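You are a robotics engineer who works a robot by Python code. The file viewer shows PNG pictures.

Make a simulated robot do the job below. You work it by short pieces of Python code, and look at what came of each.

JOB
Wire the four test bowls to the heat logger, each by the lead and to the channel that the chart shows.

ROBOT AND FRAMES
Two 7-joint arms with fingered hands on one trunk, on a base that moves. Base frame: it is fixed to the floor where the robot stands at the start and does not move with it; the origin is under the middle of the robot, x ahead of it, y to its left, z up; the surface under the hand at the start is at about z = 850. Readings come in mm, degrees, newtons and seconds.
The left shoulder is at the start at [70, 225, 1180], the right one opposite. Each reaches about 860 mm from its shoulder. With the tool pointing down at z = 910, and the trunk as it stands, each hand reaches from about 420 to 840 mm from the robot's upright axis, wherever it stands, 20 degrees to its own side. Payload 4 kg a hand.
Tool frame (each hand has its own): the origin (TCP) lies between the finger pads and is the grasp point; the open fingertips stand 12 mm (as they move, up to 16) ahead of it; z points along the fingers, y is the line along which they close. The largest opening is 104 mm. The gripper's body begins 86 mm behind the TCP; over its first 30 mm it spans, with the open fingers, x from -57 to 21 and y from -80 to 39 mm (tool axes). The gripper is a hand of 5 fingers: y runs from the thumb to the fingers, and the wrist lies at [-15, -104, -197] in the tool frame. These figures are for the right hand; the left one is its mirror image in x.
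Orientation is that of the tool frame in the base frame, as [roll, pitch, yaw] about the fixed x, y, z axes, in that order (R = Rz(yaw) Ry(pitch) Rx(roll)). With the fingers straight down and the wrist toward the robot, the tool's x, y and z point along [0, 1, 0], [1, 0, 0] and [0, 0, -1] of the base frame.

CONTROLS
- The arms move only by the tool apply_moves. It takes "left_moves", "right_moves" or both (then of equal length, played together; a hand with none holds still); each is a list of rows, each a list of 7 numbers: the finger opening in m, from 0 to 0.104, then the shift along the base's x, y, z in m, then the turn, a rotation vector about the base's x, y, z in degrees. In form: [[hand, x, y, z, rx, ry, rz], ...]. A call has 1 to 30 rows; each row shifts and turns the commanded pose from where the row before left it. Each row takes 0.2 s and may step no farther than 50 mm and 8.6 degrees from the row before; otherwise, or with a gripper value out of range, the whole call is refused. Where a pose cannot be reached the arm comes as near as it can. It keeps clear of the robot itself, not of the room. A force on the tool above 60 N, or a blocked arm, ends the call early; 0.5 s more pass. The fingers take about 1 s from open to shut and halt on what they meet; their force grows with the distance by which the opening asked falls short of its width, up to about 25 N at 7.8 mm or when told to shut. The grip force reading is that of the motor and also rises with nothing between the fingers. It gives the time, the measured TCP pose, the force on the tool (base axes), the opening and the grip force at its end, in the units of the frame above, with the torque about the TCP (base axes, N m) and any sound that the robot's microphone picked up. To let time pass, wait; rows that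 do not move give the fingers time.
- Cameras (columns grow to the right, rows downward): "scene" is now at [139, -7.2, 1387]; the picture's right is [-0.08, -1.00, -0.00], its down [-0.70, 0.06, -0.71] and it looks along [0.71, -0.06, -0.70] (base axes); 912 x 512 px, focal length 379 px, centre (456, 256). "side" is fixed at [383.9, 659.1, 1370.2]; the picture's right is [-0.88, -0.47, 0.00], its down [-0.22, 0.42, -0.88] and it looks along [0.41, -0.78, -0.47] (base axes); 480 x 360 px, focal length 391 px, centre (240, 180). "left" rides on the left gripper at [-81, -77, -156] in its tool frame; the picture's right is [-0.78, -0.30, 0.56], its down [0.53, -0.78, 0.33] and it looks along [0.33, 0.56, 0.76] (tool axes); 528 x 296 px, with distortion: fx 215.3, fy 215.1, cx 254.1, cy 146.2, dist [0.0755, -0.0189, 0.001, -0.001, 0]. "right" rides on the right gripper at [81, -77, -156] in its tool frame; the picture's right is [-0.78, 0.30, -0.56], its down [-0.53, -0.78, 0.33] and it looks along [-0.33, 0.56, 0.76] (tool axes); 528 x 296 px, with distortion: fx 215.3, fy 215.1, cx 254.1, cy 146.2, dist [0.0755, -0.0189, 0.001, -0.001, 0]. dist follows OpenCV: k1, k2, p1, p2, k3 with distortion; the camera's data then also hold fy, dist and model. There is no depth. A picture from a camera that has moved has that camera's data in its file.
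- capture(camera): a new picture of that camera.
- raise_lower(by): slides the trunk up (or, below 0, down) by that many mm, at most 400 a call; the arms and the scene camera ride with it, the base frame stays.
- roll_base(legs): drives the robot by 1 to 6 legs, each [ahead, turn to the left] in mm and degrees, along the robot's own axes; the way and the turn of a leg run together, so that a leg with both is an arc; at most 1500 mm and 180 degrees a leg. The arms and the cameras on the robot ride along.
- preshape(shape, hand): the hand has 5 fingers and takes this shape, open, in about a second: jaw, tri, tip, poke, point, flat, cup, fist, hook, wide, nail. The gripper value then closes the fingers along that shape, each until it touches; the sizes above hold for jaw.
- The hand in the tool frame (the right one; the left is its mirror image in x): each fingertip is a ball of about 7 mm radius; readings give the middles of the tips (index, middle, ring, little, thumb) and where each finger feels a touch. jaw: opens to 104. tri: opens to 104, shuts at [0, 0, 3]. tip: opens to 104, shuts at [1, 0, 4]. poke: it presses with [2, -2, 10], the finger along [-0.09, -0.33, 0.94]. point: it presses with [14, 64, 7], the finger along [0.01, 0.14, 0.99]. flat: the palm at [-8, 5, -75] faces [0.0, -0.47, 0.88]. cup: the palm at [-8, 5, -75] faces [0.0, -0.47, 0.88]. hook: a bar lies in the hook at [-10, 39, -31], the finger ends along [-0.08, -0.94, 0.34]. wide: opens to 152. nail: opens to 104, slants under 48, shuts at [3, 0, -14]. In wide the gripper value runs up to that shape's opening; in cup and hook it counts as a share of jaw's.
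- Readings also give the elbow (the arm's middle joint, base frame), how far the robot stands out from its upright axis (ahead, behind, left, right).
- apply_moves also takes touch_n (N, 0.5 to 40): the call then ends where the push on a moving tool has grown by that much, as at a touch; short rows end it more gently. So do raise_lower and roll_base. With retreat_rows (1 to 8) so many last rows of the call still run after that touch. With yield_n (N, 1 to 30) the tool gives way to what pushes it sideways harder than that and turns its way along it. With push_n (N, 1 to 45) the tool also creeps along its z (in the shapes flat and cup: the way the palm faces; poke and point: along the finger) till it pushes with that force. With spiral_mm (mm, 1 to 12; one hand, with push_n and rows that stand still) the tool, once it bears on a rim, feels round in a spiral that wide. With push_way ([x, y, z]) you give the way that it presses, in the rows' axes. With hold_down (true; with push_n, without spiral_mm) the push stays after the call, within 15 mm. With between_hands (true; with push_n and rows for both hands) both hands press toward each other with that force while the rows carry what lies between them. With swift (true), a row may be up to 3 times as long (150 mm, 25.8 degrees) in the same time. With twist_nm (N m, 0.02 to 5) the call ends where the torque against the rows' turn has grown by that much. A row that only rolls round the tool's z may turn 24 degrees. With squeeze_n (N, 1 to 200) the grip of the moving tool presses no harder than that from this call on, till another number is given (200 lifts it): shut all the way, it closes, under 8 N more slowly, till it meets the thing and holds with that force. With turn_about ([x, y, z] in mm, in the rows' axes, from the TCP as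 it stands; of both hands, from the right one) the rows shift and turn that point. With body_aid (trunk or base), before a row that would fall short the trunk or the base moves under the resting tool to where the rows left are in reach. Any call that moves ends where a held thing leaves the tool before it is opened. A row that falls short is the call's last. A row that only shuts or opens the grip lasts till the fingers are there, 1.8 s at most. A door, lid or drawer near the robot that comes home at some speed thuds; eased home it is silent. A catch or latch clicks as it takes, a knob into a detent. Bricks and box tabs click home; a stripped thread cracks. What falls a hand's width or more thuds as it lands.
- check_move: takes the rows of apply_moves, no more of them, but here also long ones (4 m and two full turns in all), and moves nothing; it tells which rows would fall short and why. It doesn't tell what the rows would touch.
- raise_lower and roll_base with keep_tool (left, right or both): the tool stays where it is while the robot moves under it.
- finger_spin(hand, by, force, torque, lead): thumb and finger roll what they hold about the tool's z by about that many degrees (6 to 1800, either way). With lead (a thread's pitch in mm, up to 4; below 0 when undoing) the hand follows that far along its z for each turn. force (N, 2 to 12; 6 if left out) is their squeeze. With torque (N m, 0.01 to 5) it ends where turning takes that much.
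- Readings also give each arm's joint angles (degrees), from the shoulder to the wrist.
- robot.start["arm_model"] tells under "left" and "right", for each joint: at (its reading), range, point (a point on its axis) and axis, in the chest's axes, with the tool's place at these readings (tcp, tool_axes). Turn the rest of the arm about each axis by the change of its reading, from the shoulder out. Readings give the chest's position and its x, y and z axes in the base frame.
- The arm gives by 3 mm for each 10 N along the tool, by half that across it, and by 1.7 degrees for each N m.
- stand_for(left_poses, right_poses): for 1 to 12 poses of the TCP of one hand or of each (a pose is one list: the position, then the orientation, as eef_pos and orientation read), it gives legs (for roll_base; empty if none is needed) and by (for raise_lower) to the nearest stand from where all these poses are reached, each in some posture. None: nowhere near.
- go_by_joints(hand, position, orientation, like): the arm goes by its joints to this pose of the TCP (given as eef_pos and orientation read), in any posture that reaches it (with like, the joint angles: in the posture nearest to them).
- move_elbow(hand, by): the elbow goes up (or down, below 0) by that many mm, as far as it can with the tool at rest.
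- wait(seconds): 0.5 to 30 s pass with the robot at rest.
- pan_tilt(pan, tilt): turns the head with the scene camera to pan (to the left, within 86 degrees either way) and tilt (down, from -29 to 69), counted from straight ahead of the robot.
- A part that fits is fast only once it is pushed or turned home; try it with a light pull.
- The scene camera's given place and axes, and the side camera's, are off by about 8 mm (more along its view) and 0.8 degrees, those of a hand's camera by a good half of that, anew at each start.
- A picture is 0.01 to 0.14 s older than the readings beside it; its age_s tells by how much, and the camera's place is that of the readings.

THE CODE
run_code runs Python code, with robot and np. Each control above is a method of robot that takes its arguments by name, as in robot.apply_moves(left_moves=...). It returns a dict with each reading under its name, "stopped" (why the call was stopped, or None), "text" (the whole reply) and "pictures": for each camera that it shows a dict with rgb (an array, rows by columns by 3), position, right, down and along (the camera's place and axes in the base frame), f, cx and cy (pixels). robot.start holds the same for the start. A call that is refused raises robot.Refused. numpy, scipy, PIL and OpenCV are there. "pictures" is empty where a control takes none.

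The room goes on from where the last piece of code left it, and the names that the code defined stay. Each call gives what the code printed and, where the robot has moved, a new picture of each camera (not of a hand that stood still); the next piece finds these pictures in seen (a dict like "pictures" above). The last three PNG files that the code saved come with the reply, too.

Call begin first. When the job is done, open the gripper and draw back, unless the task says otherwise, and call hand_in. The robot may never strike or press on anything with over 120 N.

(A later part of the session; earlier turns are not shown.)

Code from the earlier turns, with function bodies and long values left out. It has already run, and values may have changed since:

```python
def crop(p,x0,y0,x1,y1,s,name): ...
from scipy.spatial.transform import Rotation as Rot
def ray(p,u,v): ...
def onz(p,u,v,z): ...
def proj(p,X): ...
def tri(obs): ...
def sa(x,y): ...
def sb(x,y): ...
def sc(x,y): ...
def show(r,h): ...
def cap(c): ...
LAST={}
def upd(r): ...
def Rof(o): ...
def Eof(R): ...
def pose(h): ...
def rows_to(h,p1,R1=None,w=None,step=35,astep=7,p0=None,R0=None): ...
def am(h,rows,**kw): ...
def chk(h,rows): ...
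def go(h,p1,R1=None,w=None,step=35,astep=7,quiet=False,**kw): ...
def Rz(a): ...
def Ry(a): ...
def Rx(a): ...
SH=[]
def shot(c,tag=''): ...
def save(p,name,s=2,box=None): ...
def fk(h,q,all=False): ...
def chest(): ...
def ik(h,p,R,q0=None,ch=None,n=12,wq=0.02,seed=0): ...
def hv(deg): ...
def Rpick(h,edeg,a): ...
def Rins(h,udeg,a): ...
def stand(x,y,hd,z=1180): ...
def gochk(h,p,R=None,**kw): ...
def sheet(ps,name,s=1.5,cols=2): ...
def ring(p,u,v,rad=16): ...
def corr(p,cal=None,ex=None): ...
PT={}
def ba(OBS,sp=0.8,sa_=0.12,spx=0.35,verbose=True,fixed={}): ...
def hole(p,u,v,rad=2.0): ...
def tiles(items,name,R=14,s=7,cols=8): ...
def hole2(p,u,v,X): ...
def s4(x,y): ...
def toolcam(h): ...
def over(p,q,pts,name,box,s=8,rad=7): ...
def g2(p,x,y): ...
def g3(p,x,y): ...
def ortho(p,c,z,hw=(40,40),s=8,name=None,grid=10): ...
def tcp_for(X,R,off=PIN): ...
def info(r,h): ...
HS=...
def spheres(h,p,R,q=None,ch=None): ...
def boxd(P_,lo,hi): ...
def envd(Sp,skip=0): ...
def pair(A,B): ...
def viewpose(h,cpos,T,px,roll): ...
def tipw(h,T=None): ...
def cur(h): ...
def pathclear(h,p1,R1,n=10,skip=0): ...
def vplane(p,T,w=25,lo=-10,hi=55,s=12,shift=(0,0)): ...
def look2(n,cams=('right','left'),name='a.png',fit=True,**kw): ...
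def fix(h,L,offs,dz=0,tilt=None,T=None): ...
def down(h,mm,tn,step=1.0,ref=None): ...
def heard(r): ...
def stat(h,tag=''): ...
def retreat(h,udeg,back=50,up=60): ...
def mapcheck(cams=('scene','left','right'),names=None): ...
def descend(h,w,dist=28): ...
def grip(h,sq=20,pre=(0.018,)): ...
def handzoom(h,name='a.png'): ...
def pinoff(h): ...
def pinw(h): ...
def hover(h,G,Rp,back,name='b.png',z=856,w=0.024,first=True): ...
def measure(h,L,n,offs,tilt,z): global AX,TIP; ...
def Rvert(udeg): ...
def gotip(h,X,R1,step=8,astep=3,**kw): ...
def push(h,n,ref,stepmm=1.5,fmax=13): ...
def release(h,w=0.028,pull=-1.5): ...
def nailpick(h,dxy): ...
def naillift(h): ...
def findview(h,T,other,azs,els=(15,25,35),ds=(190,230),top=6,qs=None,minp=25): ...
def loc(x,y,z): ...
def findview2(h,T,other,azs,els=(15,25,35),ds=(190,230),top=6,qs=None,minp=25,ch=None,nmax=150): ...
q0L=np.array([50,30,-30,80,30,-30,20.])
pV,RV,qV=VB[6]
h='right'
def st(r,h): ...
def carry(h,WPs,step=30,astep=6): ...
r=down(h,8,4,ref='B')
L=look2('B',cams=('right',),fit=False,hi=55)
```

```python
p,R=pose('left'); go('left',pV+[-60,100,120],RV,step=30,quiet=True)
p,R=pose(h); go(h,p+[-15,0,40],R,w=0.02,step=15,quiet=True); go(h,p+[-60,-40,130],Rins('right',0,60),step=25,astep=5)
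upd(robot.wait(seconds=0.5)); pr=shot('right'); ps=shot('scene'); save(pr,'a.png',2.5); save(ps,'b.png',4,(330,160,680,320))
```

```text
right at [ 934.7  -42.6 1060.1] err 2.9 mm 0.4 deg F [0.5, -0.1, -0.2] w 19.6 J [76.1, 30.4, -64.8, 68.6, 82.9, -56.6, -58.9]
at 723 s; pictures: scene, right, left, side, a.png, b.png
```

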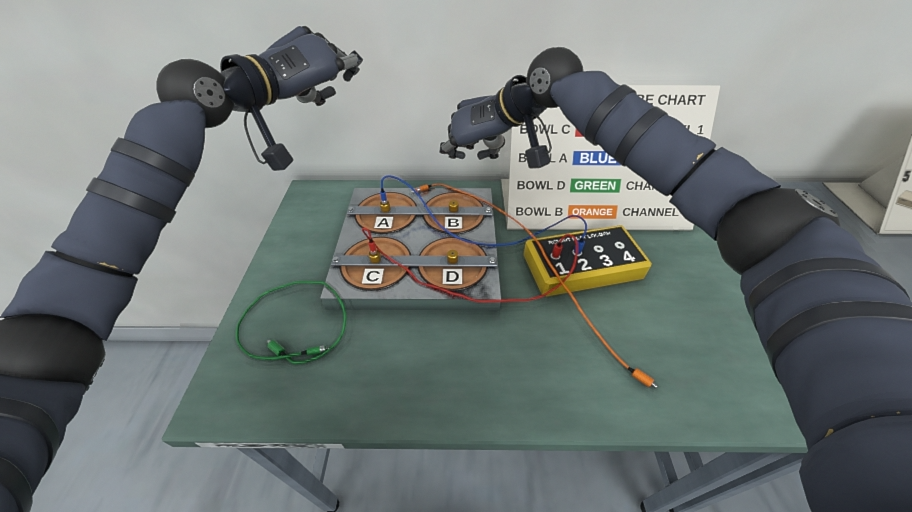

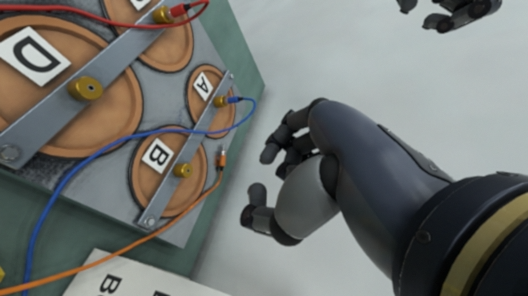

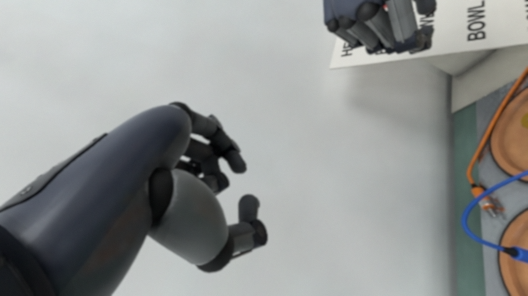

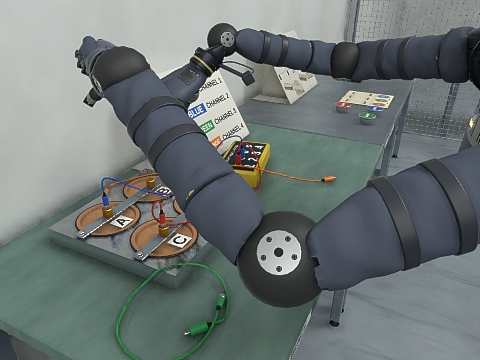

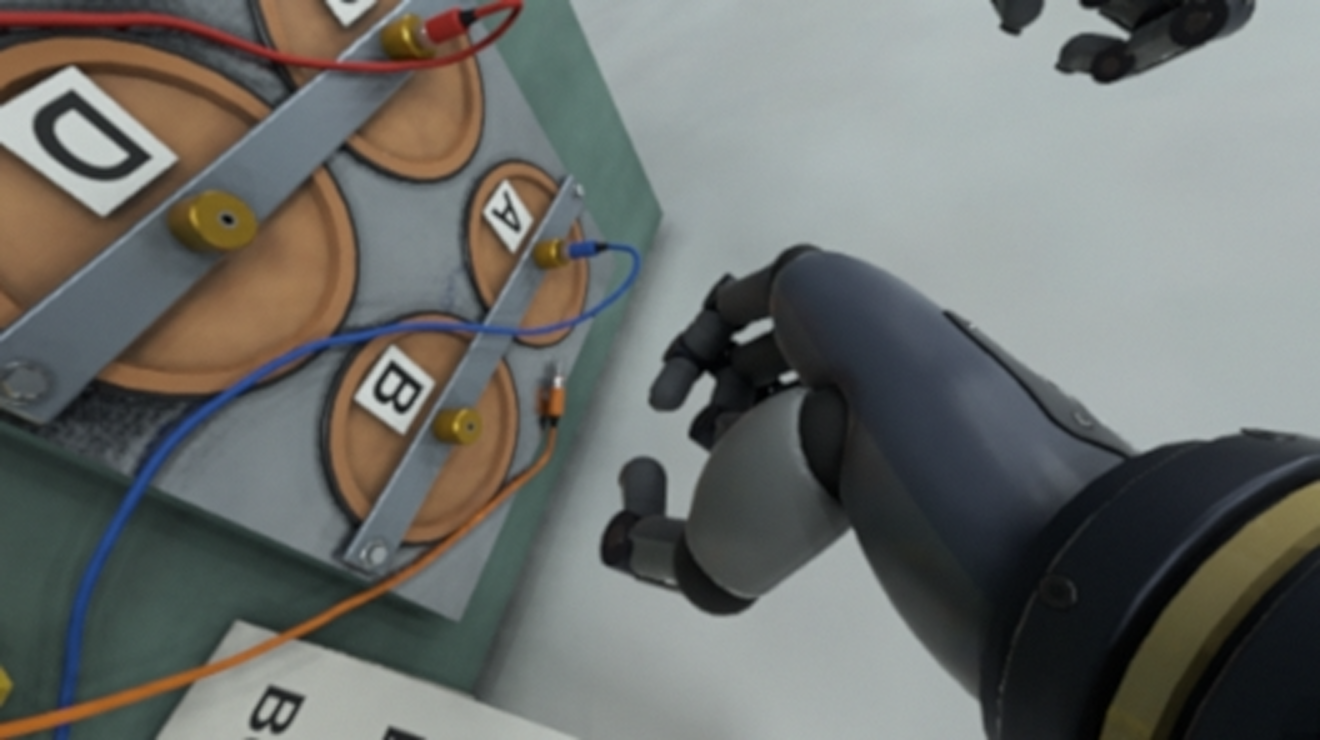

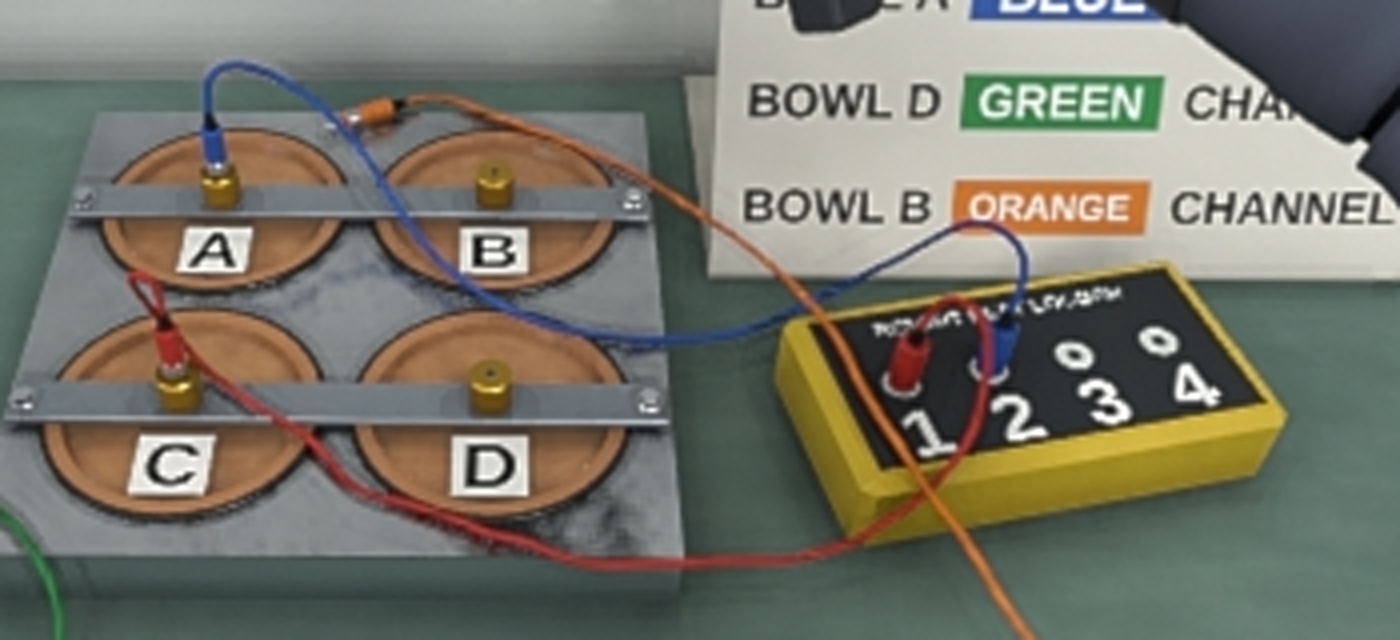

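```python
seen_t=set()
for i,p in enumerate(SH):
    l=p.get('last')
    if not l: continue
    for hh in('left','right'):
        t=l.get(hh+'_touch')
        if t and t[0] and t[4] and (hh,l['time_s']) not in seen_t:
            seen_t.add((hh,l['time_s'])); ft=np.array(l[hh+'_fingertips']); a=ft[0]; b=ft[4]; ci=np.array(t[0]); ct=np.array(t[4])
            print('%6.1f'%l['time_s'],hh[0],l[hh+'_shape'],'w',l[hh+'_gripper_width'],'gf',l[hh+'_grasp_force'],'I',a,'T',b,'off',((ci+ct)/2-(a+b)/2).round(1),'dist',np.linalg.norm(a-b).round(1))
```

```text
98.7 r tip w 14.2 gf 7.4 I [ 0.2 12.9  2.9] T [  0.3 -12.2   2.7] off [-0.6 -0.   1.4] dist 25.1
 101.7 r tip w 9.7 gf 20.2 I [ 0.3 11.5  4. ] T [  0.3 -10.2   2.2] off [-0.7  1.4  0.8] dist 21.8
 108.0 r tip w 9.8 gf 19.8 I [ 1.  12.3  3.4] T [ -0.1 -10.5   1.9] off [-0.2  0.6  1. ] dist 22.9
 123.2 r tip w 10.2 gf 20.1 I [ 1.3 11.3  2.5] T [  1.2 -10.4   2.7] off [-1.4  0.5  1.9] dist 21.7
 124.9 r tip w 10.2 gf 20.1 I [ 1.3 11.3  2.5] T [  1.2 -10.4   2.7] off [-1.4  1.   1.9] dist 21.7
 125.9 r tip w 10.2 gf 20.3 I [ 1.3 11.3  2.5] T [  1.2 -10.4   2.7] off [-1.4  0.4  1.3] dist 21.7
 129.3 r tip w 10.1 gf 20.3 I [ 1.3 11.3  2.5] T [  0.4 -10.5   1.7] off [-1.6  0.4  1.6] dist 21.8
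 138.7 r tip w 10.6 gf 20.2 I [ 1.3 11.3  2.5] T [-0.1 -9.9  2.4] off [-1.2  0.7  0.9] dist 21.2
 147.6 r tip w 8.1 gf 19.8 I [0.7 6.8 1.7] T [ 1.  -4.9  0.7] off [-2.6 -0.5  7.2] dist 11.7
 202.6 l tip w 11.1 gf 6.0 I [-2.3  6.2  2.3] T [ 0.7 -5.5  0.2] off [2.8 0.2 4.1] dist 12.3
 221.7 l nail w 5.1 gf 4.8 I [ -2.9   7.9 -13. ] T [ -3.3 -13.  -14.7] off [0.5 0.9 0.5] dist 21.0
 225.9 l nail w 3.9 gf 8.9 I [ -4.8   8.4 -14.1] T [ -2.3 -12.8 -15.1] off [-1.5 -0.5  4.6] dist 21.4
 231.8 l nail w 3.8 gf 8.7 I [ -4.8   8.4 -14.1] T [ -2.3 -12.8 -15.1] off [-1.5 -0.5  5. ] dist 21.4
 248.2 l nail w 2.9 gf 8.7 I [ -3.5   7.9 -12.7] T [ -2.3 -13.3 -14.2] off [1.1 0.3 3.9] dist 21.3
 253.0 l nail w 2.9 gf 9.0 I [ -3.5   7.9 -12.7] T [ -0.9 -14.5 -14.7] off [0.4 0.8 4.7] dist 22.6
 255.0 l nail w 2.8 gf 9.2 I [ -3.5   7.9 -12.7] T [ -0.9 -14.5 -14.7] off [1.3 0.4 4.4] dist 22.6
 259.5 l nail w 2.9 gf 8.8 I [ -4.9   8.1 -13.5] T [ -0.6 -13.4 -13.9] off [-0.2  0.   4. ] dist 21.9
 263.8 l nail w 3.0 gf 20.1 I [ -3.9   7.4 -13.8] T [ -1.2 -13.3 -15.4] off [-0.6  0.3  6.3] dist 20.9
 271.2 l nail w 3.3 gf 20.2 I [ -3.9   7.4 -13.8] T [ -2.  -13.2 -14.9] off [2.6 0.4 5.9] dist 20.7
 311.7 r tip w 11.3 gf 20.5 I [ 3.5 11.9  4.5] T [ -0.9 -10.2   1.7] off [-1.6  0.9  0.6] dist 22.7
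 313.4 r tip w 11.4 gf 20.2 I [ 2.  12.1  3.9] T [  2.3 -10.    1.6] off [0.1 1.2 0.5] dist 22.2
 315.2 r tip w 10.9 gf 19.8 I [ 2.  12.1  3.9] T [  2.3 -10.    1.6] off [-0.9  0.1  0.6] dist 22.2
 334.7 r tip w 11.3 gf 19.9 I [ 1.6 10.8  2.8] T [  1.1 -10.3   2.3] off [-1.8  0.8  1.2] dist 21.1
 337.9 r tip w 11.3 gf 20.0 I [ 1.6 10.8  2.8] T [  1.1 -10.3   2.3] off [-1.   0.9  1.2] dist 21.1
 350.3 r tip w 11.2 gf 20.1 I [ 1.6 10.8  2.8] T [ 1.  -9.1  1.8] off [-1.7 -0.1  1.1] dist 19.9
 379.4 r tip w 7.7 gf 0.1 I [0.5 9.6 4.6] T [ -0.2 -12.2   3. ] off [1.  1.  3.2] dist 21.9
 381.1 r tip w 7.6 gf 0.1 I [0.5 9.6 4.6] T [  0.2 -10.1   3. ] off [ 0.  -1.3  3.1] dist 19.8
 408.4 l nail w 5.1 gf 4.9 I [ -3.8   8.  -12.9] T [ -3.  -12.9 -15.1] off [ 2.1 -0.1  4.5] dist 21.0
 411.2 l nail w 4.9 gf 1.4 I [ -3.8   8.  -12.9] T [ -3.  -12.9 -15.1] off [ 1.5 -0.5  3.4] dist 21.0
 418.2 l nail w 7.2 gf 4.9 I [ -3.4   8.7 -14.4] T [ -3.3 -13.  -15.3] off [1.5 1.1 3.5] dist 21.7
 422.2 l nail w 4.6 gf 8.8 I [ -4.4   8.  -13.2] T [ -2.3 -13.2 -14.4] off [1.  0.3 1.8] dist 21.3
 429.8 l nail w 4.4 gf 9.1 I [ -4.    8.4 -12.6] T [ -3.  -12.5 -15.5] off [ 0.3 -0.   1.9] dist 21.1
 433.2 l nail w 4.4 gf 9.4 I [ -4.    8.4 -12.6] T [ -3.  -12.5 -15.5] off [0.5 0.1 1.5] dist 21.1
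 435.2 l nail w 4.4 gf 9.3 I [ -4.    8.4 -12.6] T [ -3.  -12.5 -15.5] off [0.6 0.2 1.4] dist 21.1
 441.9 l nail w 4.4 gf 8.9 I [ -4.    8.4 -12.6] T [ -3.  -12.5 -15.5] off [1.4 0.1 1.3] dist 21.1
 453.9 l nail w 4.9 gf 9.1 I [ -4.    8.4 -12.6] T [ -3.5 -11.2 -14.7] off [ 1.3 -0.2  2.2] dist 19.7
 456.6 l nail w 4.9 gf 9.3 I [ -4.    8.4 -12.6] T [ -3.5 -11.2 -14.7] off [ 1.  -0.3  1.3] dist 19.7
 466.9 l nail w 4.3 gf 18.9 I [ -3.8   8.  -13.4] T [ -2.8 -12.1 -15.3] off [0.1 0.5 4.3] dist 20.2
 474.4 l nail w 4.5 gf 20.2 I [ -3.8   8.  -13.4] T [ -2.8 -12.1 -15.3] off [1.  0.5 3.5] dist 20.2
 512.9 l tip w 14.8 gf 8.9 I [-0.3 12.2  3.1] T [ -1.2 -11.9   2.1] off [ 0.6 -0.7  0.9] dist 24.1
 517.6 l tip w 14.5 gf 9.8 I [-0.3 12.2  3.1] T [ -1.2 -11.9   2.1] off [0.1 0.1 1.2] dist 24.1
 604.5 l nail w 10.5 gf 5.9 I [ -2.5  12.4 -14.2] T [ -1.8 -11.  -15.9] off [-0.5  0.8 -1.6] dist 23.5
 608.6 l nail w 8.4 gf 19.8 I [ -3.8   9.9 -14.8] T [ -2.9  -8.6 -17.5] off [ 0.5  1.6 -1.2] dist 18.7
 612.9 l nail w 8.3 gf 19.9 I [ -3.8   9.9 -14.8] T [ -2.9  -8.6 -17.5] off [ 0.6  0.5 -0.4] dist 18.7
 617.6 l nail w 8.3 gf 20.1 I [ -3.8   9.9 -14.8] T [ -2.9  -8.6 -17.5] off [ 0.5  1.5 -0.8] dist 18.7
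 650.6 l nail w 7.6 gf 20.5 I [ -3.8   9.9 -14.8] T [ -2.9  -8.6 -17.5] off [ 0.7  0.7 -1.4] dist 18.7
 680.8 r nail w 6.5 gf 4.9 I [  3.7   8.8 -13.7] T [  3.1 -13.1 -15.1] off [-1.1 -0.2  0.9] dist 22.0
 683.9 r nail w 4.9 gf 12.0 I [  4.6   7.9 -13.4] T [  3.5 -12.7 -14.7] off [0.1 0.3 3.3] dist 20.7
 687.9 r nail w 4.9 gf 12.8 I [  4.6   7.9 -13.4] T [  3.5 -12.7 -14.7] off [-0.3  0.8  3.2] dist 20.7
 703.7 r nail w 4.6 gf 5.5 I [  3.4   8.4 -12.9] T [  3.9 -13.6 -15. ] off [-2.3  0.7  3.6] dist 22.1
 705.0 r nail w 4.6 gf 5.2 I [  3.4   8.4 -12.9] T [  2.3 -12.6 -14.9] off [-1.   0.6  3.4] dist 21.1
 712.0 r nail w 4.6 gf 6.6 I [  3.4   8.4 -12.9] T [  2.7 -12.9 -15.3] off [-2.4 -1.   4.9] dist 21.4
at 723 s; pictures: none, as the robot has not moved
```

```python
def epi(pa,pts,pb,poly,zr=(845,1100)):
    qa,qb=corr(pa),corr(pb); poly=np.array(poly,float); D=np.vstack([np.linspace(poly[i],poly[i+1],30) for i in range(len(poly)-1)]); out=[]
    for u,v in pts:
        zs=np.arange(zr[0],zr[1],0.5); o,d=ray(qa,u,v); X=o+np.outer((zs-o[2])/d[2],d); uv=proj(qb,X)
        dd=np.linalg.norm(uv[:,None]-D[None],axis=2).min(1); k=dd.argmin(); out.append(X[k]); print(X[k].round(1),'res %.1f'%dd[k])
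    return np.array(out)
A_=[(330+x/4-.4,160+y/4-.4) for x,y in [(330,127),(378,112),(400,102),(450,100),(520,120),(600,160),(680,200),(740,240),(790,285),(830,335)]]
B_=[(x/2.5-.3,y/2.5-.3) for x,y in [(556,362),(553,400),(553,425),(545,460),(510,490),(460,535),(400,580),(330,615),(260,650),(180,680),(100,702),(0,725)]]
OC=epi(ps,A_,pr,B_)
print(tri([(corr(ps),*A_[1]),(corr(pr),*B_[1])]))
Bl=epi(ps,[(330+x/4-.4,160+y/4-.4) for x,y in [(240,64),(300,90),(350,140),(400,210),(460,275),(540,320),(640,342),(740,332),(800,308)]],pr,[(x/2.5-.3,y/2.5-.3) for x,y in [(605,246),(636,255),(630,285),(580,320),(520,333),(450,325),(380,330),(300,352),(220,400),(150,470),(95,570),(72,660),(65,735)]])
```

```text
[1108.6  102.8  845. ] res 0.5
[1120.5   72.8  848.5] res 0.0
[1077.5   53.3  889. ] res 1.1
[953.9  14.1 983.5] res 0.0
[1050.9  -19.8  897.5] res 0.2
[1035.7  -67.4  881. ] res 0.1
[ 992.  -111.6  888.5] res 0.1
[ 956.4 -142.4  891. ] res 0.0
[ 917.2 -165.3  895. ] res 0.4
[ 763.1 -149.6 1013.5] res 7.0
(array([1058.77,   64.44,  894.04]), [1.2, 1.2])
[1007.8  130.6  964.5] res 0.9
[941.8  87.  997. ] res 0.2
[984.9  71.4 932.5] res 0.4
[953.4  42.9 910.5] res 0.2
[916.7   9.1 898. ] res 0.1
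[890.3 -33.7 892. ] res 0.5
[882.6 -85.7 885. ] res 0.2
[ 900.4 -139.8  876. ] res 0.1
[ 924.6 -174.8  871. ] res 0.5
at 723 s; pictures: none, as the robot has not moved
```

```python
print(HS)
Gc=np.array([950,-146,891.])
def envall(Sp):
    P_=Sp[:,:3]
    d={'table':boxd(P_,[485,-2000,0],[1200,430,850]),'tray':boxd(P_,[738,-100,0],[1080,235,895]),'wall':1135-P_[:,0]}
    Q=(P_-PT['ch1'])@Rz(14.2); d['logger']=boxd(Q,[-62,-175,-60],[68,40,0])
    n=np.array([-245,0,170.]);n/=np.linalg.norm(n); t=np.array([170,0,245.])/np.hypot(170,245); Q=P_-[960,0,850]
    d['chart']=boxd(np.c_[Q@t,P_[:,1],Q@n],[-100,-540,-200],[305,-112,0])
    for k in('ch1','ch2'): d[k]=boxd(P_,PT[k]-[8,8,0],PT[k]+[8,8,80])
    for k in 'ABCD': d[k]=boxd(P_,PT[k]-[10,10,30],PT[k]+[10,10,70 if k in OCC else 0])
    return {k:int(round((v-Sp[:,3]).min())) for k,v in d.items() if (v-Sp[:,3]).min()<40}
OCC='AC'
ch_=stand(262,-33,0,1240)
for e in(-150,-135,-120):
  for a in(-25,0):
    for lean in(0,20):
        R_=Rpick('left',e,a); ax=hv(e); R_=Rot.from_rotvec(ax*np.radians(lean)).as_matrix()@R_
        p_=Gc-R_@np.array([0,0,0.]); s=ik('left',p_,R_,q0L,ch=ch_)[0]; print(e,a,lean,R_[:,2].round(2),s[:3],envall(spheres('left',p_,R_,s[2],ch_)))
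```

```text
[[   0.    0.    0.   14.]
 [   0.   30.  -30.   16.]
 [   0.  -28.  -30.   16.]
 [ -25.   20.  -48.   26.]
 [ -15.   22.  -88.   38.]
 [ -12.  -35.  -80.   36.]
 [ -15.  -50. -130.   42.]
 [ -15.  -78. -165.   45.]
 [ -15. -104. -197.   52.]
 [  86.  -85. -168.   30.]
 [  45.  -92. -180.   18.]]
-150 -25 0 [ 0.37  0.21 -0.91] (np.float64(0.0), 16, array([ 62.,  -7., -67.,  48.,  35., -48., -13.])) {'table': 27, 'tray': 20, 'logger': 27, 'chart': 18}
-150 -25 20 [ 0.52 -0.06 -0.85] (np.float64(0.0), 25, array([ 53.,   2., -65.,  61.,  24., -30.,  -0.])) {'table': 27, 'tray': 9, 'logger': 26, 'chart': 18}
-150 0 0 [ 0.  0. -1.] (np.float64(2.9), 3, array([ 72., -20., -42.,   7.,  61., -50., -47.])) {'table': 27, 'tray': 18, 'logger': 38, 'chart': 7}
-150 0 20 [ 0.17 -0.3  -0.94] (np.float64(0.0), 22, array([ 59.,  -1., -59.,  41.,  84., -36., -45.])) {'table': 27, 'tray': 4, 'logger': 38, 'chart': 16}
-135 -25 0 [ 0.3   0.3  -0.91] (np.float64(0.0), 12, array([ 65., -11., -74.,  44.,  27., -53.,  10.])) {'table': 27, 'tray': 26, 'logger': 20, 'chart': 18, 'ch1': 29}
-135 -25 20 [ 0.52  0.08 -0.85] (np.float64(0.0), 21, array([ 51.,  -2., -65.,  61.,   0., -42.,  25.])) {'table': 27, 'tray': 16, 'logger': 16, 'chart': 18}
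-135 0 0 [ 0.  0. -1.] (np.float64(0.0), 13, array([ 71., -10., -76.,  30.,  71., -45.,  -8.])) {'table': 27, 'tray': 21, 'logger': 32, 'chart': 7}
-135 0 20 [ 0.24 -0.24 -0.94] (np.float64(0.0), 26, array([ 58.,   3., -67.,  54.,  51., -30.,   1.])) {'table': 27, 'tray': 9, 'logger': 29, 'chart': 18}
-120 -25 0 [ 0.21  0.37 -0.91] (np.float64(0.0), 5, array([ 65., -18., -71.,  34.,  17., -59.,  24.])) {'table': 27, 'tray': 32, 'logger': 15, 'chart': 15, 'ch1': 16, 'ch2': 25}
-120 -25 20 [ 0.48  0.21 -0.85] (np.float64(0.0), 15, array([ 54.,  -8., -70.,  56.,  -9., -55.,  44.])) {'table': 27, 'tray': 25, 'logger': 7, 'chart': 18, 'ch1': 25}
-120 0 0 [ 0.  0. -1.] (np.float64(0.0), 14, array([ 70.,  -9., -79.,  37.,  55., -47.,  21.])) {'table': 27, 'tray': 25, 'logger': 26, 'chart': 8}
-120 0 20 [ 0.3  -0.17 -0.94] (np.float64(0.0), 25, array([ 56.,   2., -68.,  60.,  20., -37.,  37.])) {'table': 27, 'tray': 15, 'logger': 20, 'chart': 18}
at 723 s; pictures: none, as the robot has not moved
```

```python
gochk('right',np.array([700,-380,1130.]),Rins('right',10,50),w=0.02)
R_=Rot.from_rotvec(hv(-143)*np.radians(10)).as_matrix()@Rpick('left',-143,-15); Rc=R_
gochk('left',np.array([800,50,1130.]),Rc,w=0.02)
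r=upd(robot.roll_base(legs=[[64,-10]])); bx,by,bh=r['robot x, y, heading']; print(r['stopped'],bx,by,bh)
upd(robot.preshape(shape='tri',hand='left')); am('left',[[0.022,0,0,0,0,0,0]]*5)
p1=Gc-Rc[:,2]*90; print(pathclear('left',p1,Rc)); gochk('left',p1,Rc,w=0.022)
print(LAST['left_fingertips']); upd(robot.wait(seconds=0.5)); pl=shot('left'); ps=shot('scene'); save(pl,'a.png',2.5); mapcheck(('scene',));
```

```text
right at [ 701.  -380.1 1131.6] err 1.9 mm 0.5 deg F [0.4, 0.2, 0.1] w 19.6 J [63.5, 106.0, -59.7, 110.9, 138.1, -55.5, -108.5]
left at [ 801.8   50.8 1129.7] err 2.0 mm 0.2 deg F [-0.1, 0.0, -0.8] w 19.8 J [69.5, 17.6, -50.0, 92.6, 57.4, -74.5, -7.3]
None 262.2 -29.5 0.4
((18, 'plugs12'), 258)
left at [ 924.8 -147.8  975.9] err 2.6 mm 0.3 deg F [0.7, -1.5, 0.3] w 23.3 J [61.1, 0.2, -59.7, 67.8, 34.7, -56.3, 1.0]
[[-9.7, 17.8, 3.9], [8.5, 17.9, 4.7], [26.1, -7.3, -54.9], [35.3, -8.0, -61.5], [0.0, -18.6, 3.4]]
scene ch1 px [-0.35  1.19] mm [-2.79  1.35  0.  ]
scene ch2 px [7.06 8.37] mm [-22.49  -7.49   0.  ]
scene ch3 px [ 0.05 -0.27] mm [ 0.68 -0.31  0.  ]
scene ch4 px [ 0.18 -0.15] mm [ 0.34 -0.5   0.  ]
scene A px [-3.69  4.72] mm [-12.77   5.98   0.  ]
scene B px [-6.95 -5.04] mm [17.67 13.81  0.  ]
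scene C px [-6.38 -0.64] mm [ 3.07 11.22  0.  ]
scene D px [-0.48 -0.01] mm [0.15 0.85 0.  ]
at 735 s; pictures: scene, right, left, side, a.png
```

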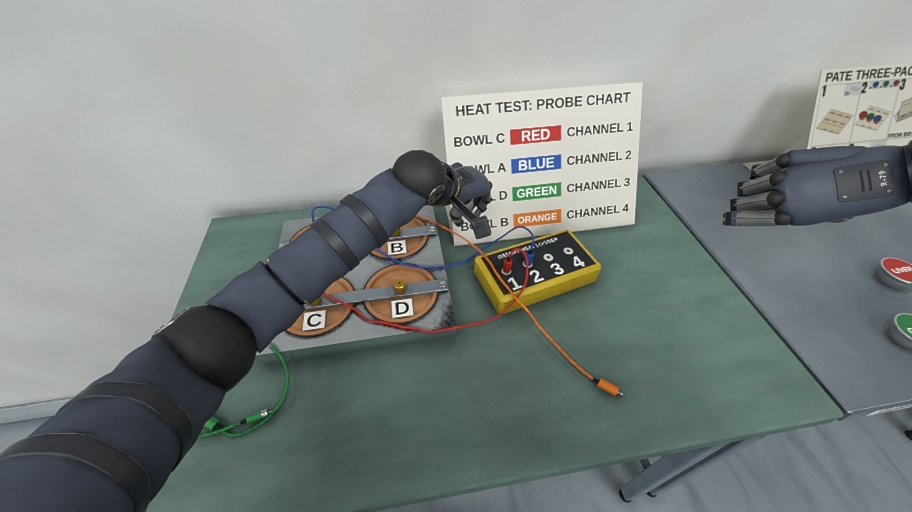

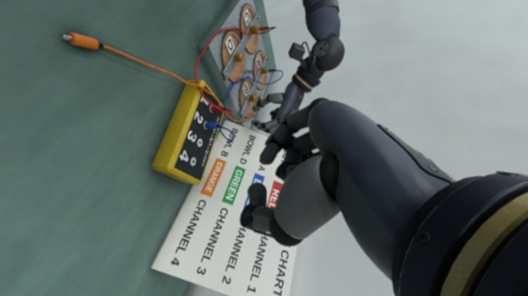

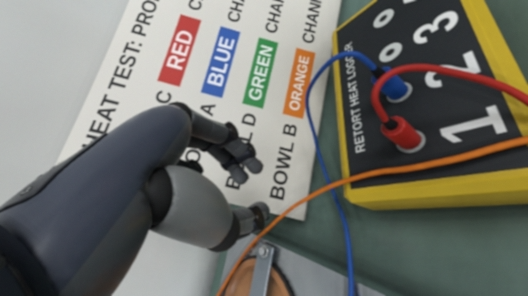

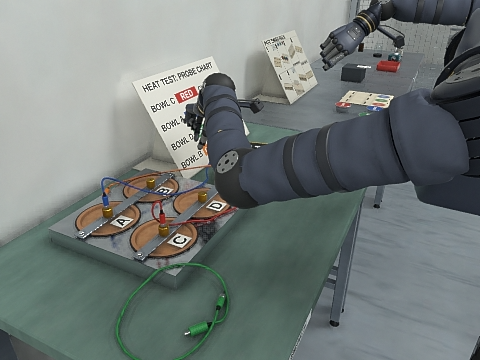

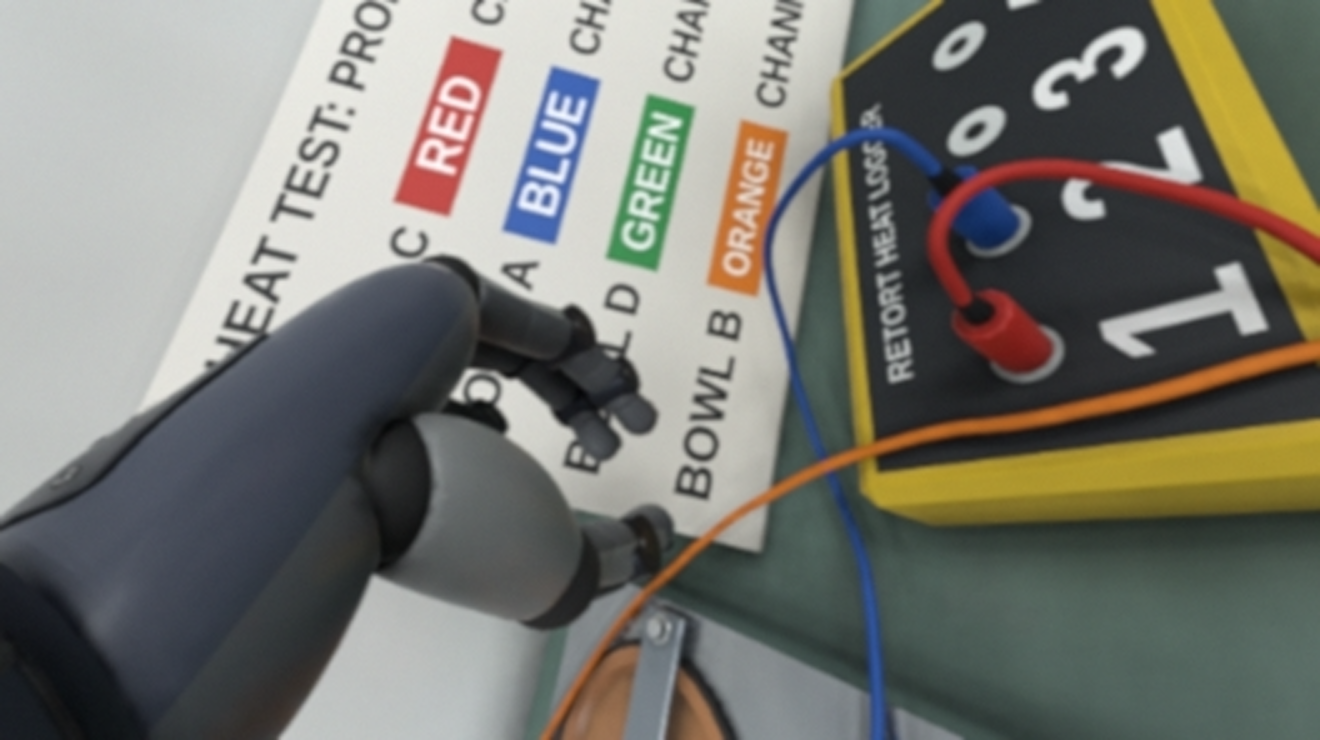

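```python
poly=[(x/2.5-.3,y/2.5-.3) for x,y in [(545,738),(600,655),(650,590),(700,545),(750,505),(810,472),(870,450),(940,430),(1030,420),(1150,395)]]
pso=[p for p in SH if p['cam']=='scene' and abs(p['last']['time_s']-723)<1.5][-1]
OC2=epi(pso,[(330+x/4-.4,160+y/4-.4) for x,y in [(680,200),(740,240),(765,261),(790,285),(830,335)]],pl,poly,zr=(860,930))
```

```text
[ 990.9 -111.4  889.5] res 0.3
[ 953.6 -141.9  893.5] res 0.1
[ 938.2 -154.3  892.5] res 0.1
[ 919.9 -165.9  892.5] res 0.3
[ 883.1 -182.8  892.5] res 0.1
at 735 s; pictures: none, as the robot has not moved
```

```python
h='left'; Gc=np.array([948,-146.5,893.])
tg=Gc-Rc@np.array([0,0,2.0])
r=go(h,tg-Rc[:,2]*30,Rc,step=15,quiet=True)
r=go(h,tg,Rc,step=5,touch_n=3); upd(robot.wait(seconds=0.5)); st(LAST,h); p,R=pose(h); print(R.T@(Gc-p)); handzoom(h);
```

```text
left at [ 946.5 -145.5  895.8] err 1.6 mm 0.3 deg F [0.3, 0.5, 0.4] w 23.3 J [61.7, -1.6, -70.1, 53.2, 40.3, -40.9, 0.5]
t 738.6 w 23.3 gf 0.1 [] F [0.1, -0.1, 0.6] []
[-0.25  1.04  2.85]
at 739 s; pictures: scene, left, side, a.png
```

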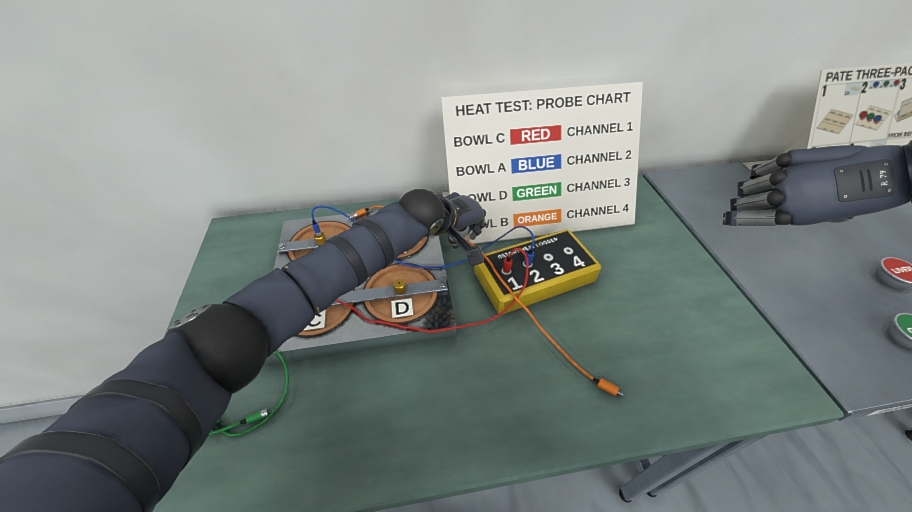

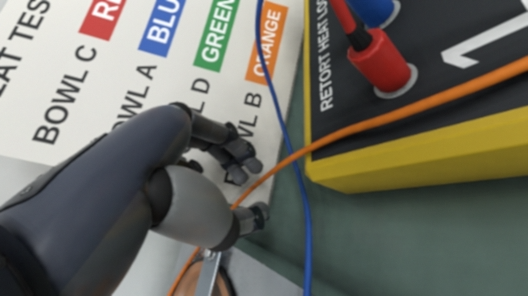

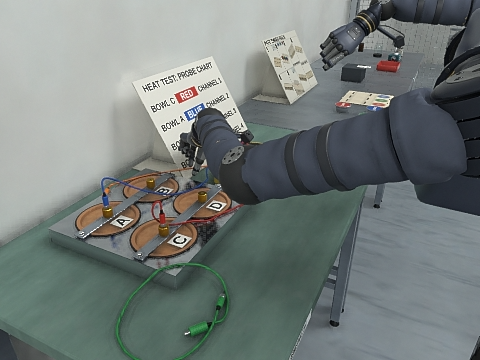

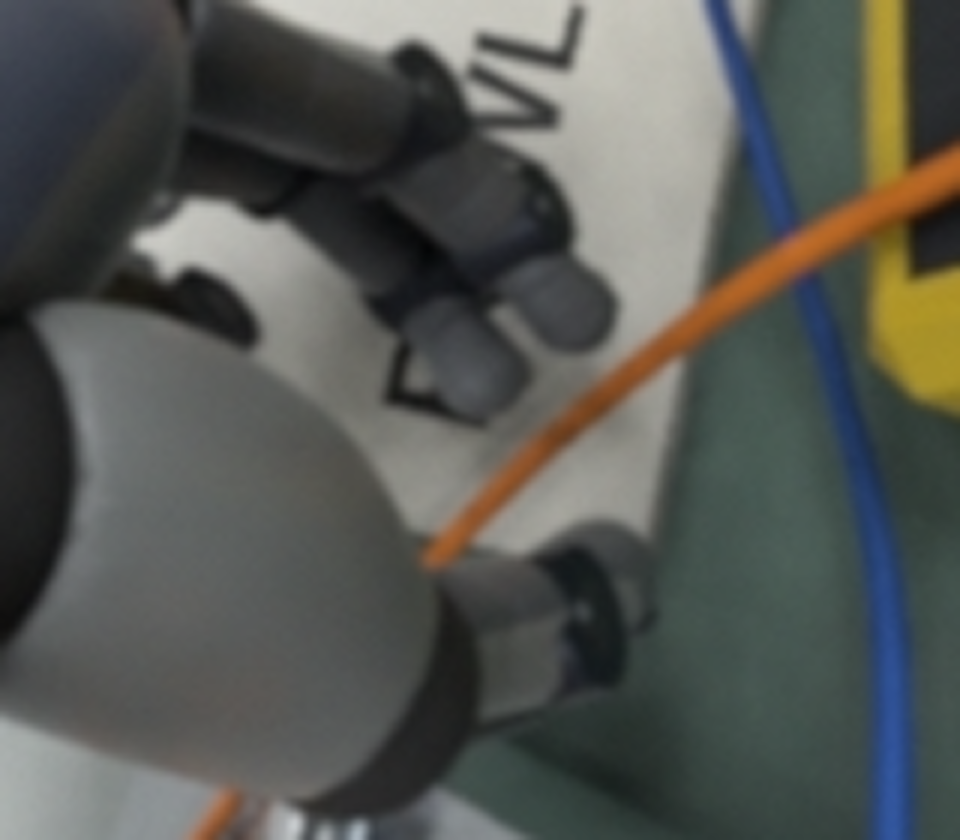

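```python
d=Rc[:,2]*0.003
r=am(h,[[0.022,*map(float,d),0,0,0]]); r=am(h,[[0.012,0,0,0,0,0,0]]+[[0.0,0,0,0,0,0,0]]*4,squeeze_n=8); st(r,h); handzoom(h,'b.png')
r=am(h,[[0.0,-0.002,0,0.01,0,0,0]]*5); st(r,h); handzoom(h);
```

```text
t 741.7 w 0.0 gf 7.8 [] F [0.1, -0.3, 0.7] []
t 743.7 w 0.0 gf 7.7 [] F [0.6, 0.0, 0.0] []
at 744 s; pictures: scene, left, side, b.png, a.png
```

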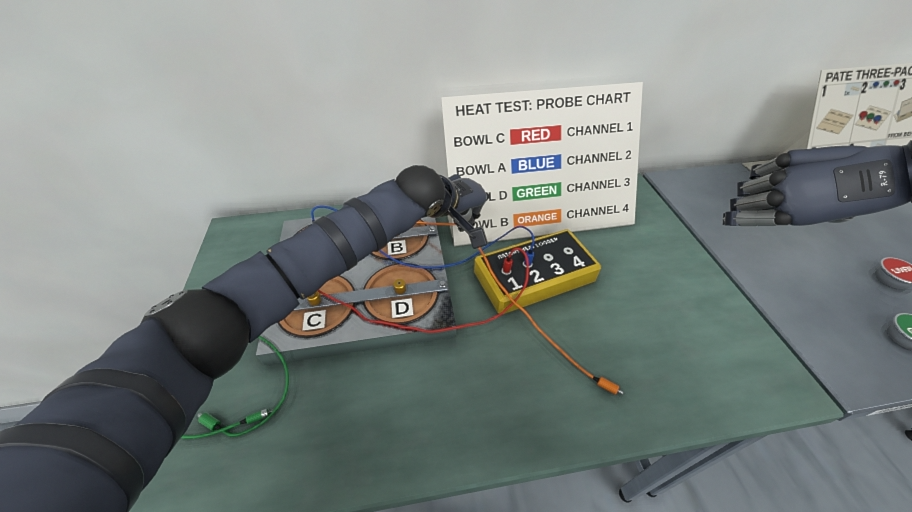

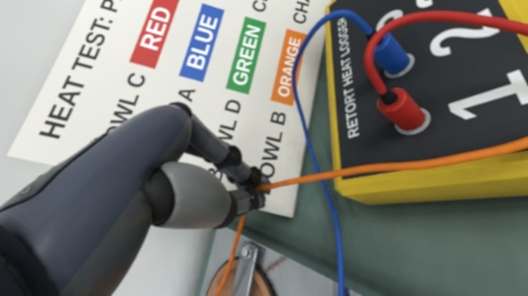

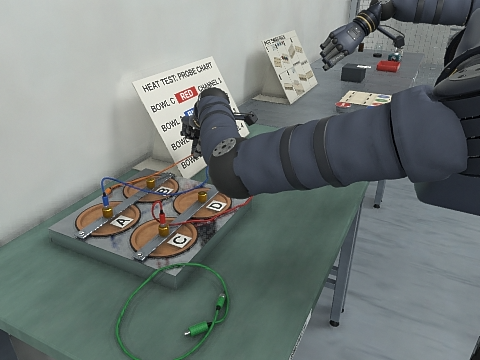

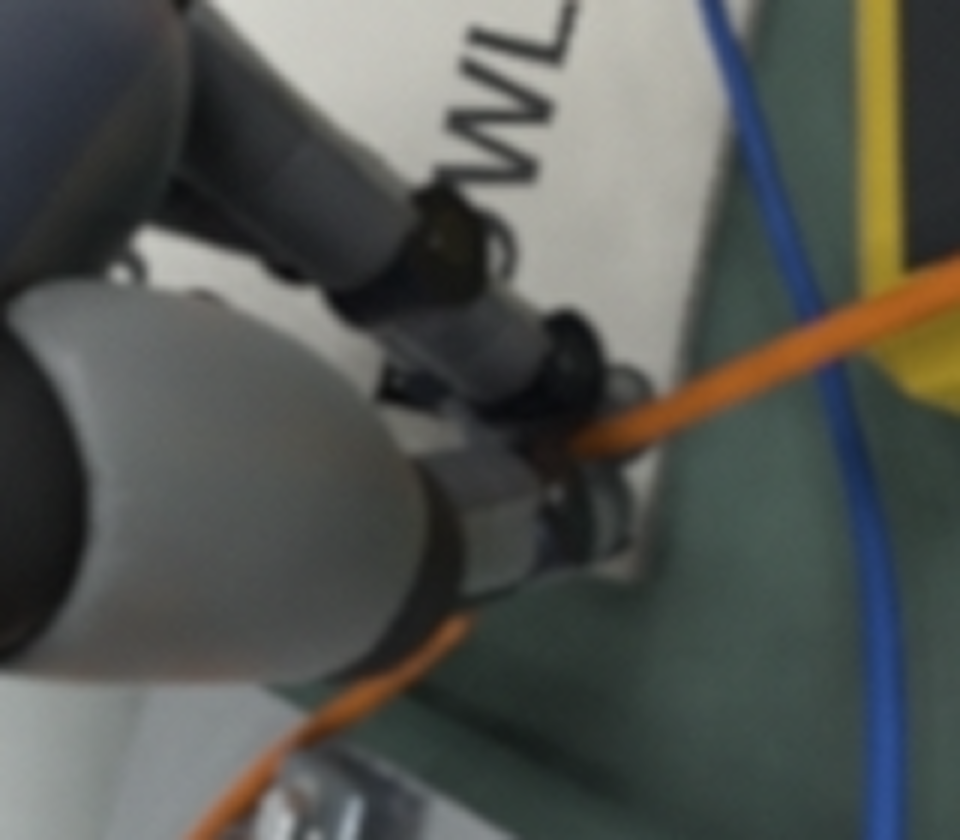

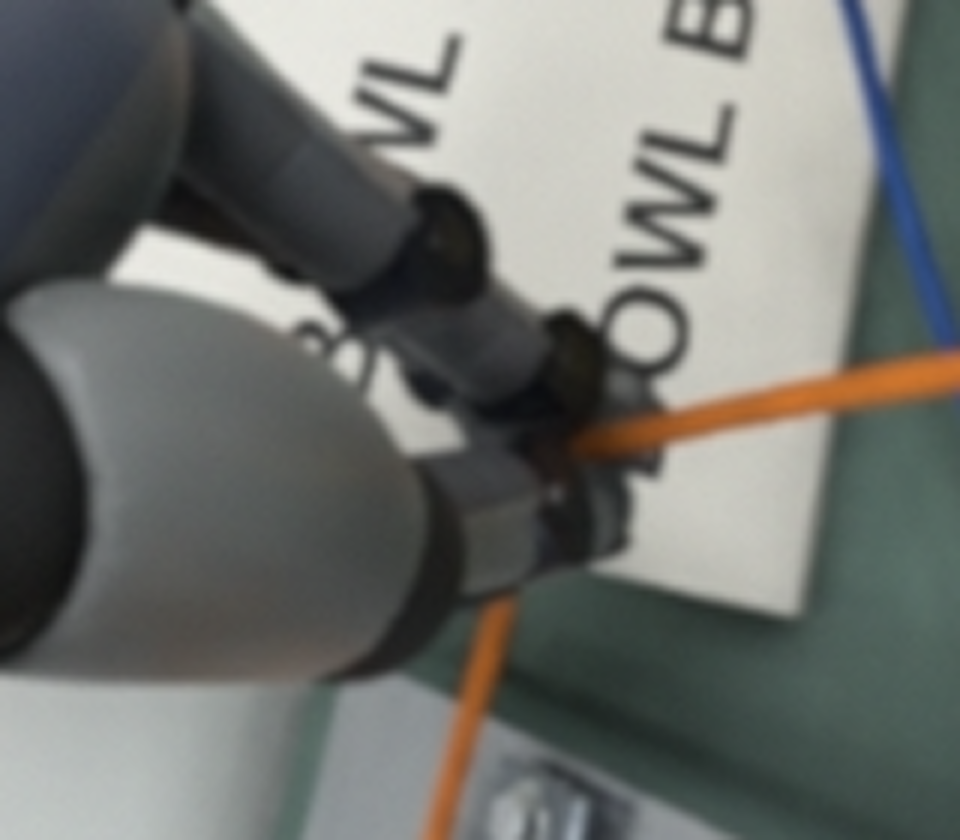

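```python
pd=shot('side'); save(pd,'a.png',6,(80,130,260,250)); pl=shot('left'); pr=shot('right'); save(pr,'b.png',6,(190,30,330,160))
```

```text
at 744 s; pictures: a.png, b.png
```

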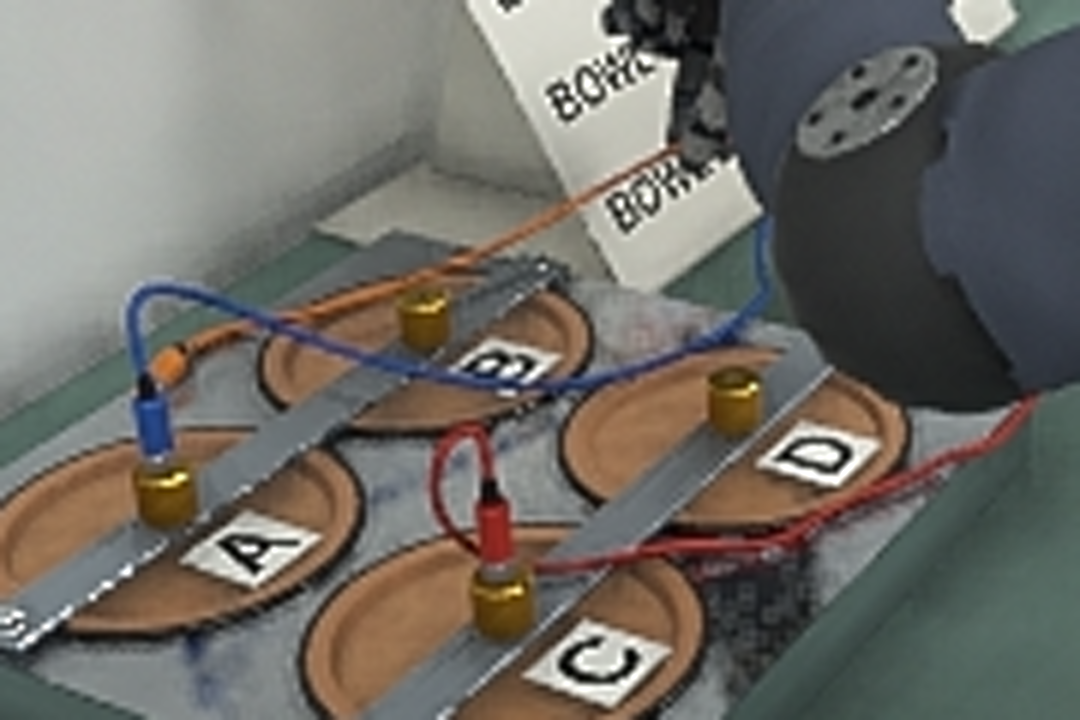

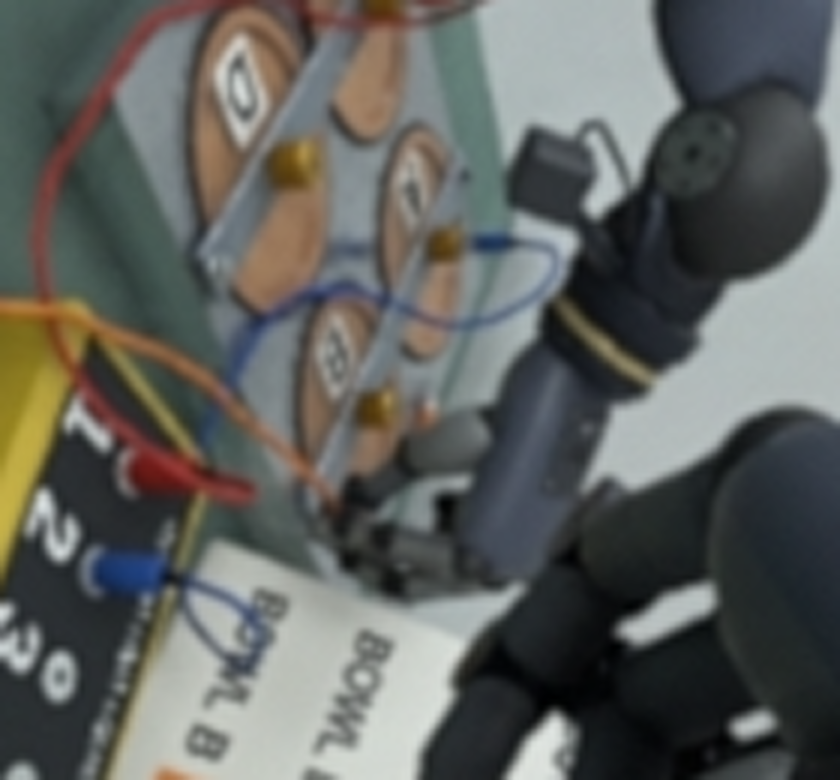

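```python
R1=Rot.from_rotvec(hv(-130)*np.radians(15)).as_matrix()@Rpick('left',-130,-5)
r=gochk(h,np.array([915,-110,1060.]),R1,w=0.0,step=12,quiet=True)
r=gochk(h,np.array([880,-80,1170.]),R1,w=0.0,step=12); st(r,h)
```

```text
left at [ 880.9  -78.8 1170.4] err 1.6 mm 0.2 deg F [-0.2, 0.0, -0.9] w 0.0 J [76.9, 14.7, -55.8, 91.6, 48.8, -75.0, 24.0]
t 749.4 w 0.0 gf 7.9 [] F [-0.2, 0.0, -0.9] []
at 750 s; pictures: scene, left, side
```

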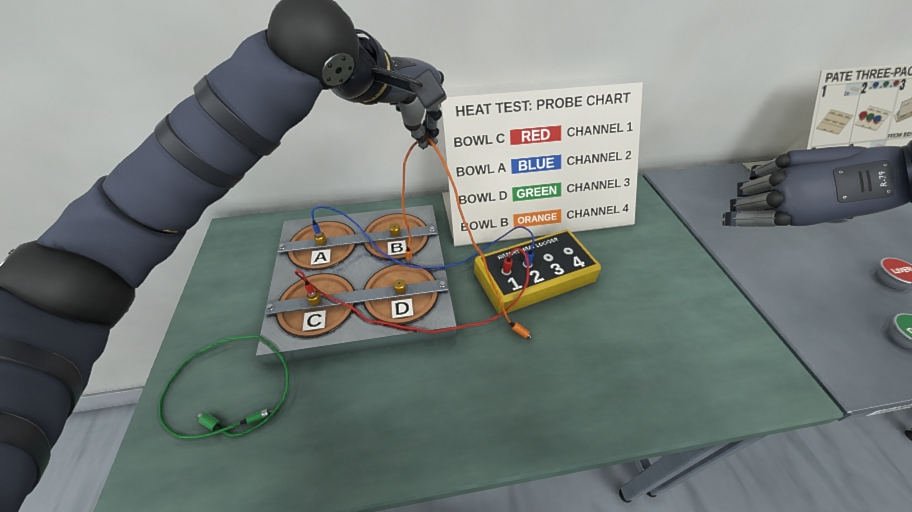

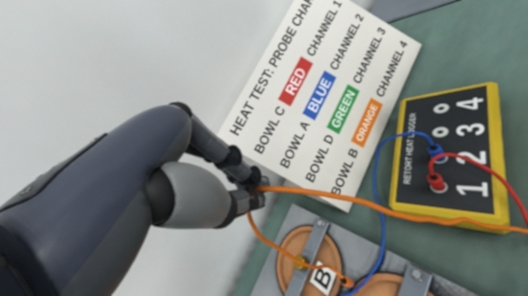

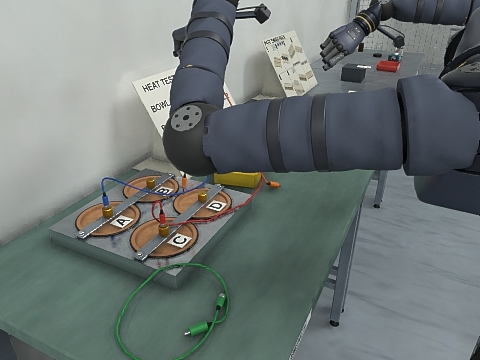

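```python
p,R=pose(h)
r=gochk(h,p+[-5,0,55],R,w=0.0,step=10,quiet=True)
R2=Rot.from_rotvec(hv(-80)*np.radians(25)).as_matrix()@Rpick('left',-80,15)
r=gochk(h,np.array([760,-70,1225.]),None,w=0.0,step=10,quiet=True)
r=gochk(h,np.array([670,-10,1225.]),R2,w=0.0,step=8,astep=4); st(r,h); upd(robot.wait(seconds=2)); print(LAST['left_elbow'])
```

```text
left at [ 668.1   -8.8 1225.4] err 2.3 mm 0.4 deg F [0.0, -0.3, 0.5] w 0.0 J [105.3, 21.8, -74.3, 140.4, 54.2, -115.5, 116.1]
t 759.5 w 0.0 gf 7.6 [] F [0.0, -0.3, 0.5] []
[630.0, 300.7, 1326.5]
at 762 s; pictures: scene, left, side
```

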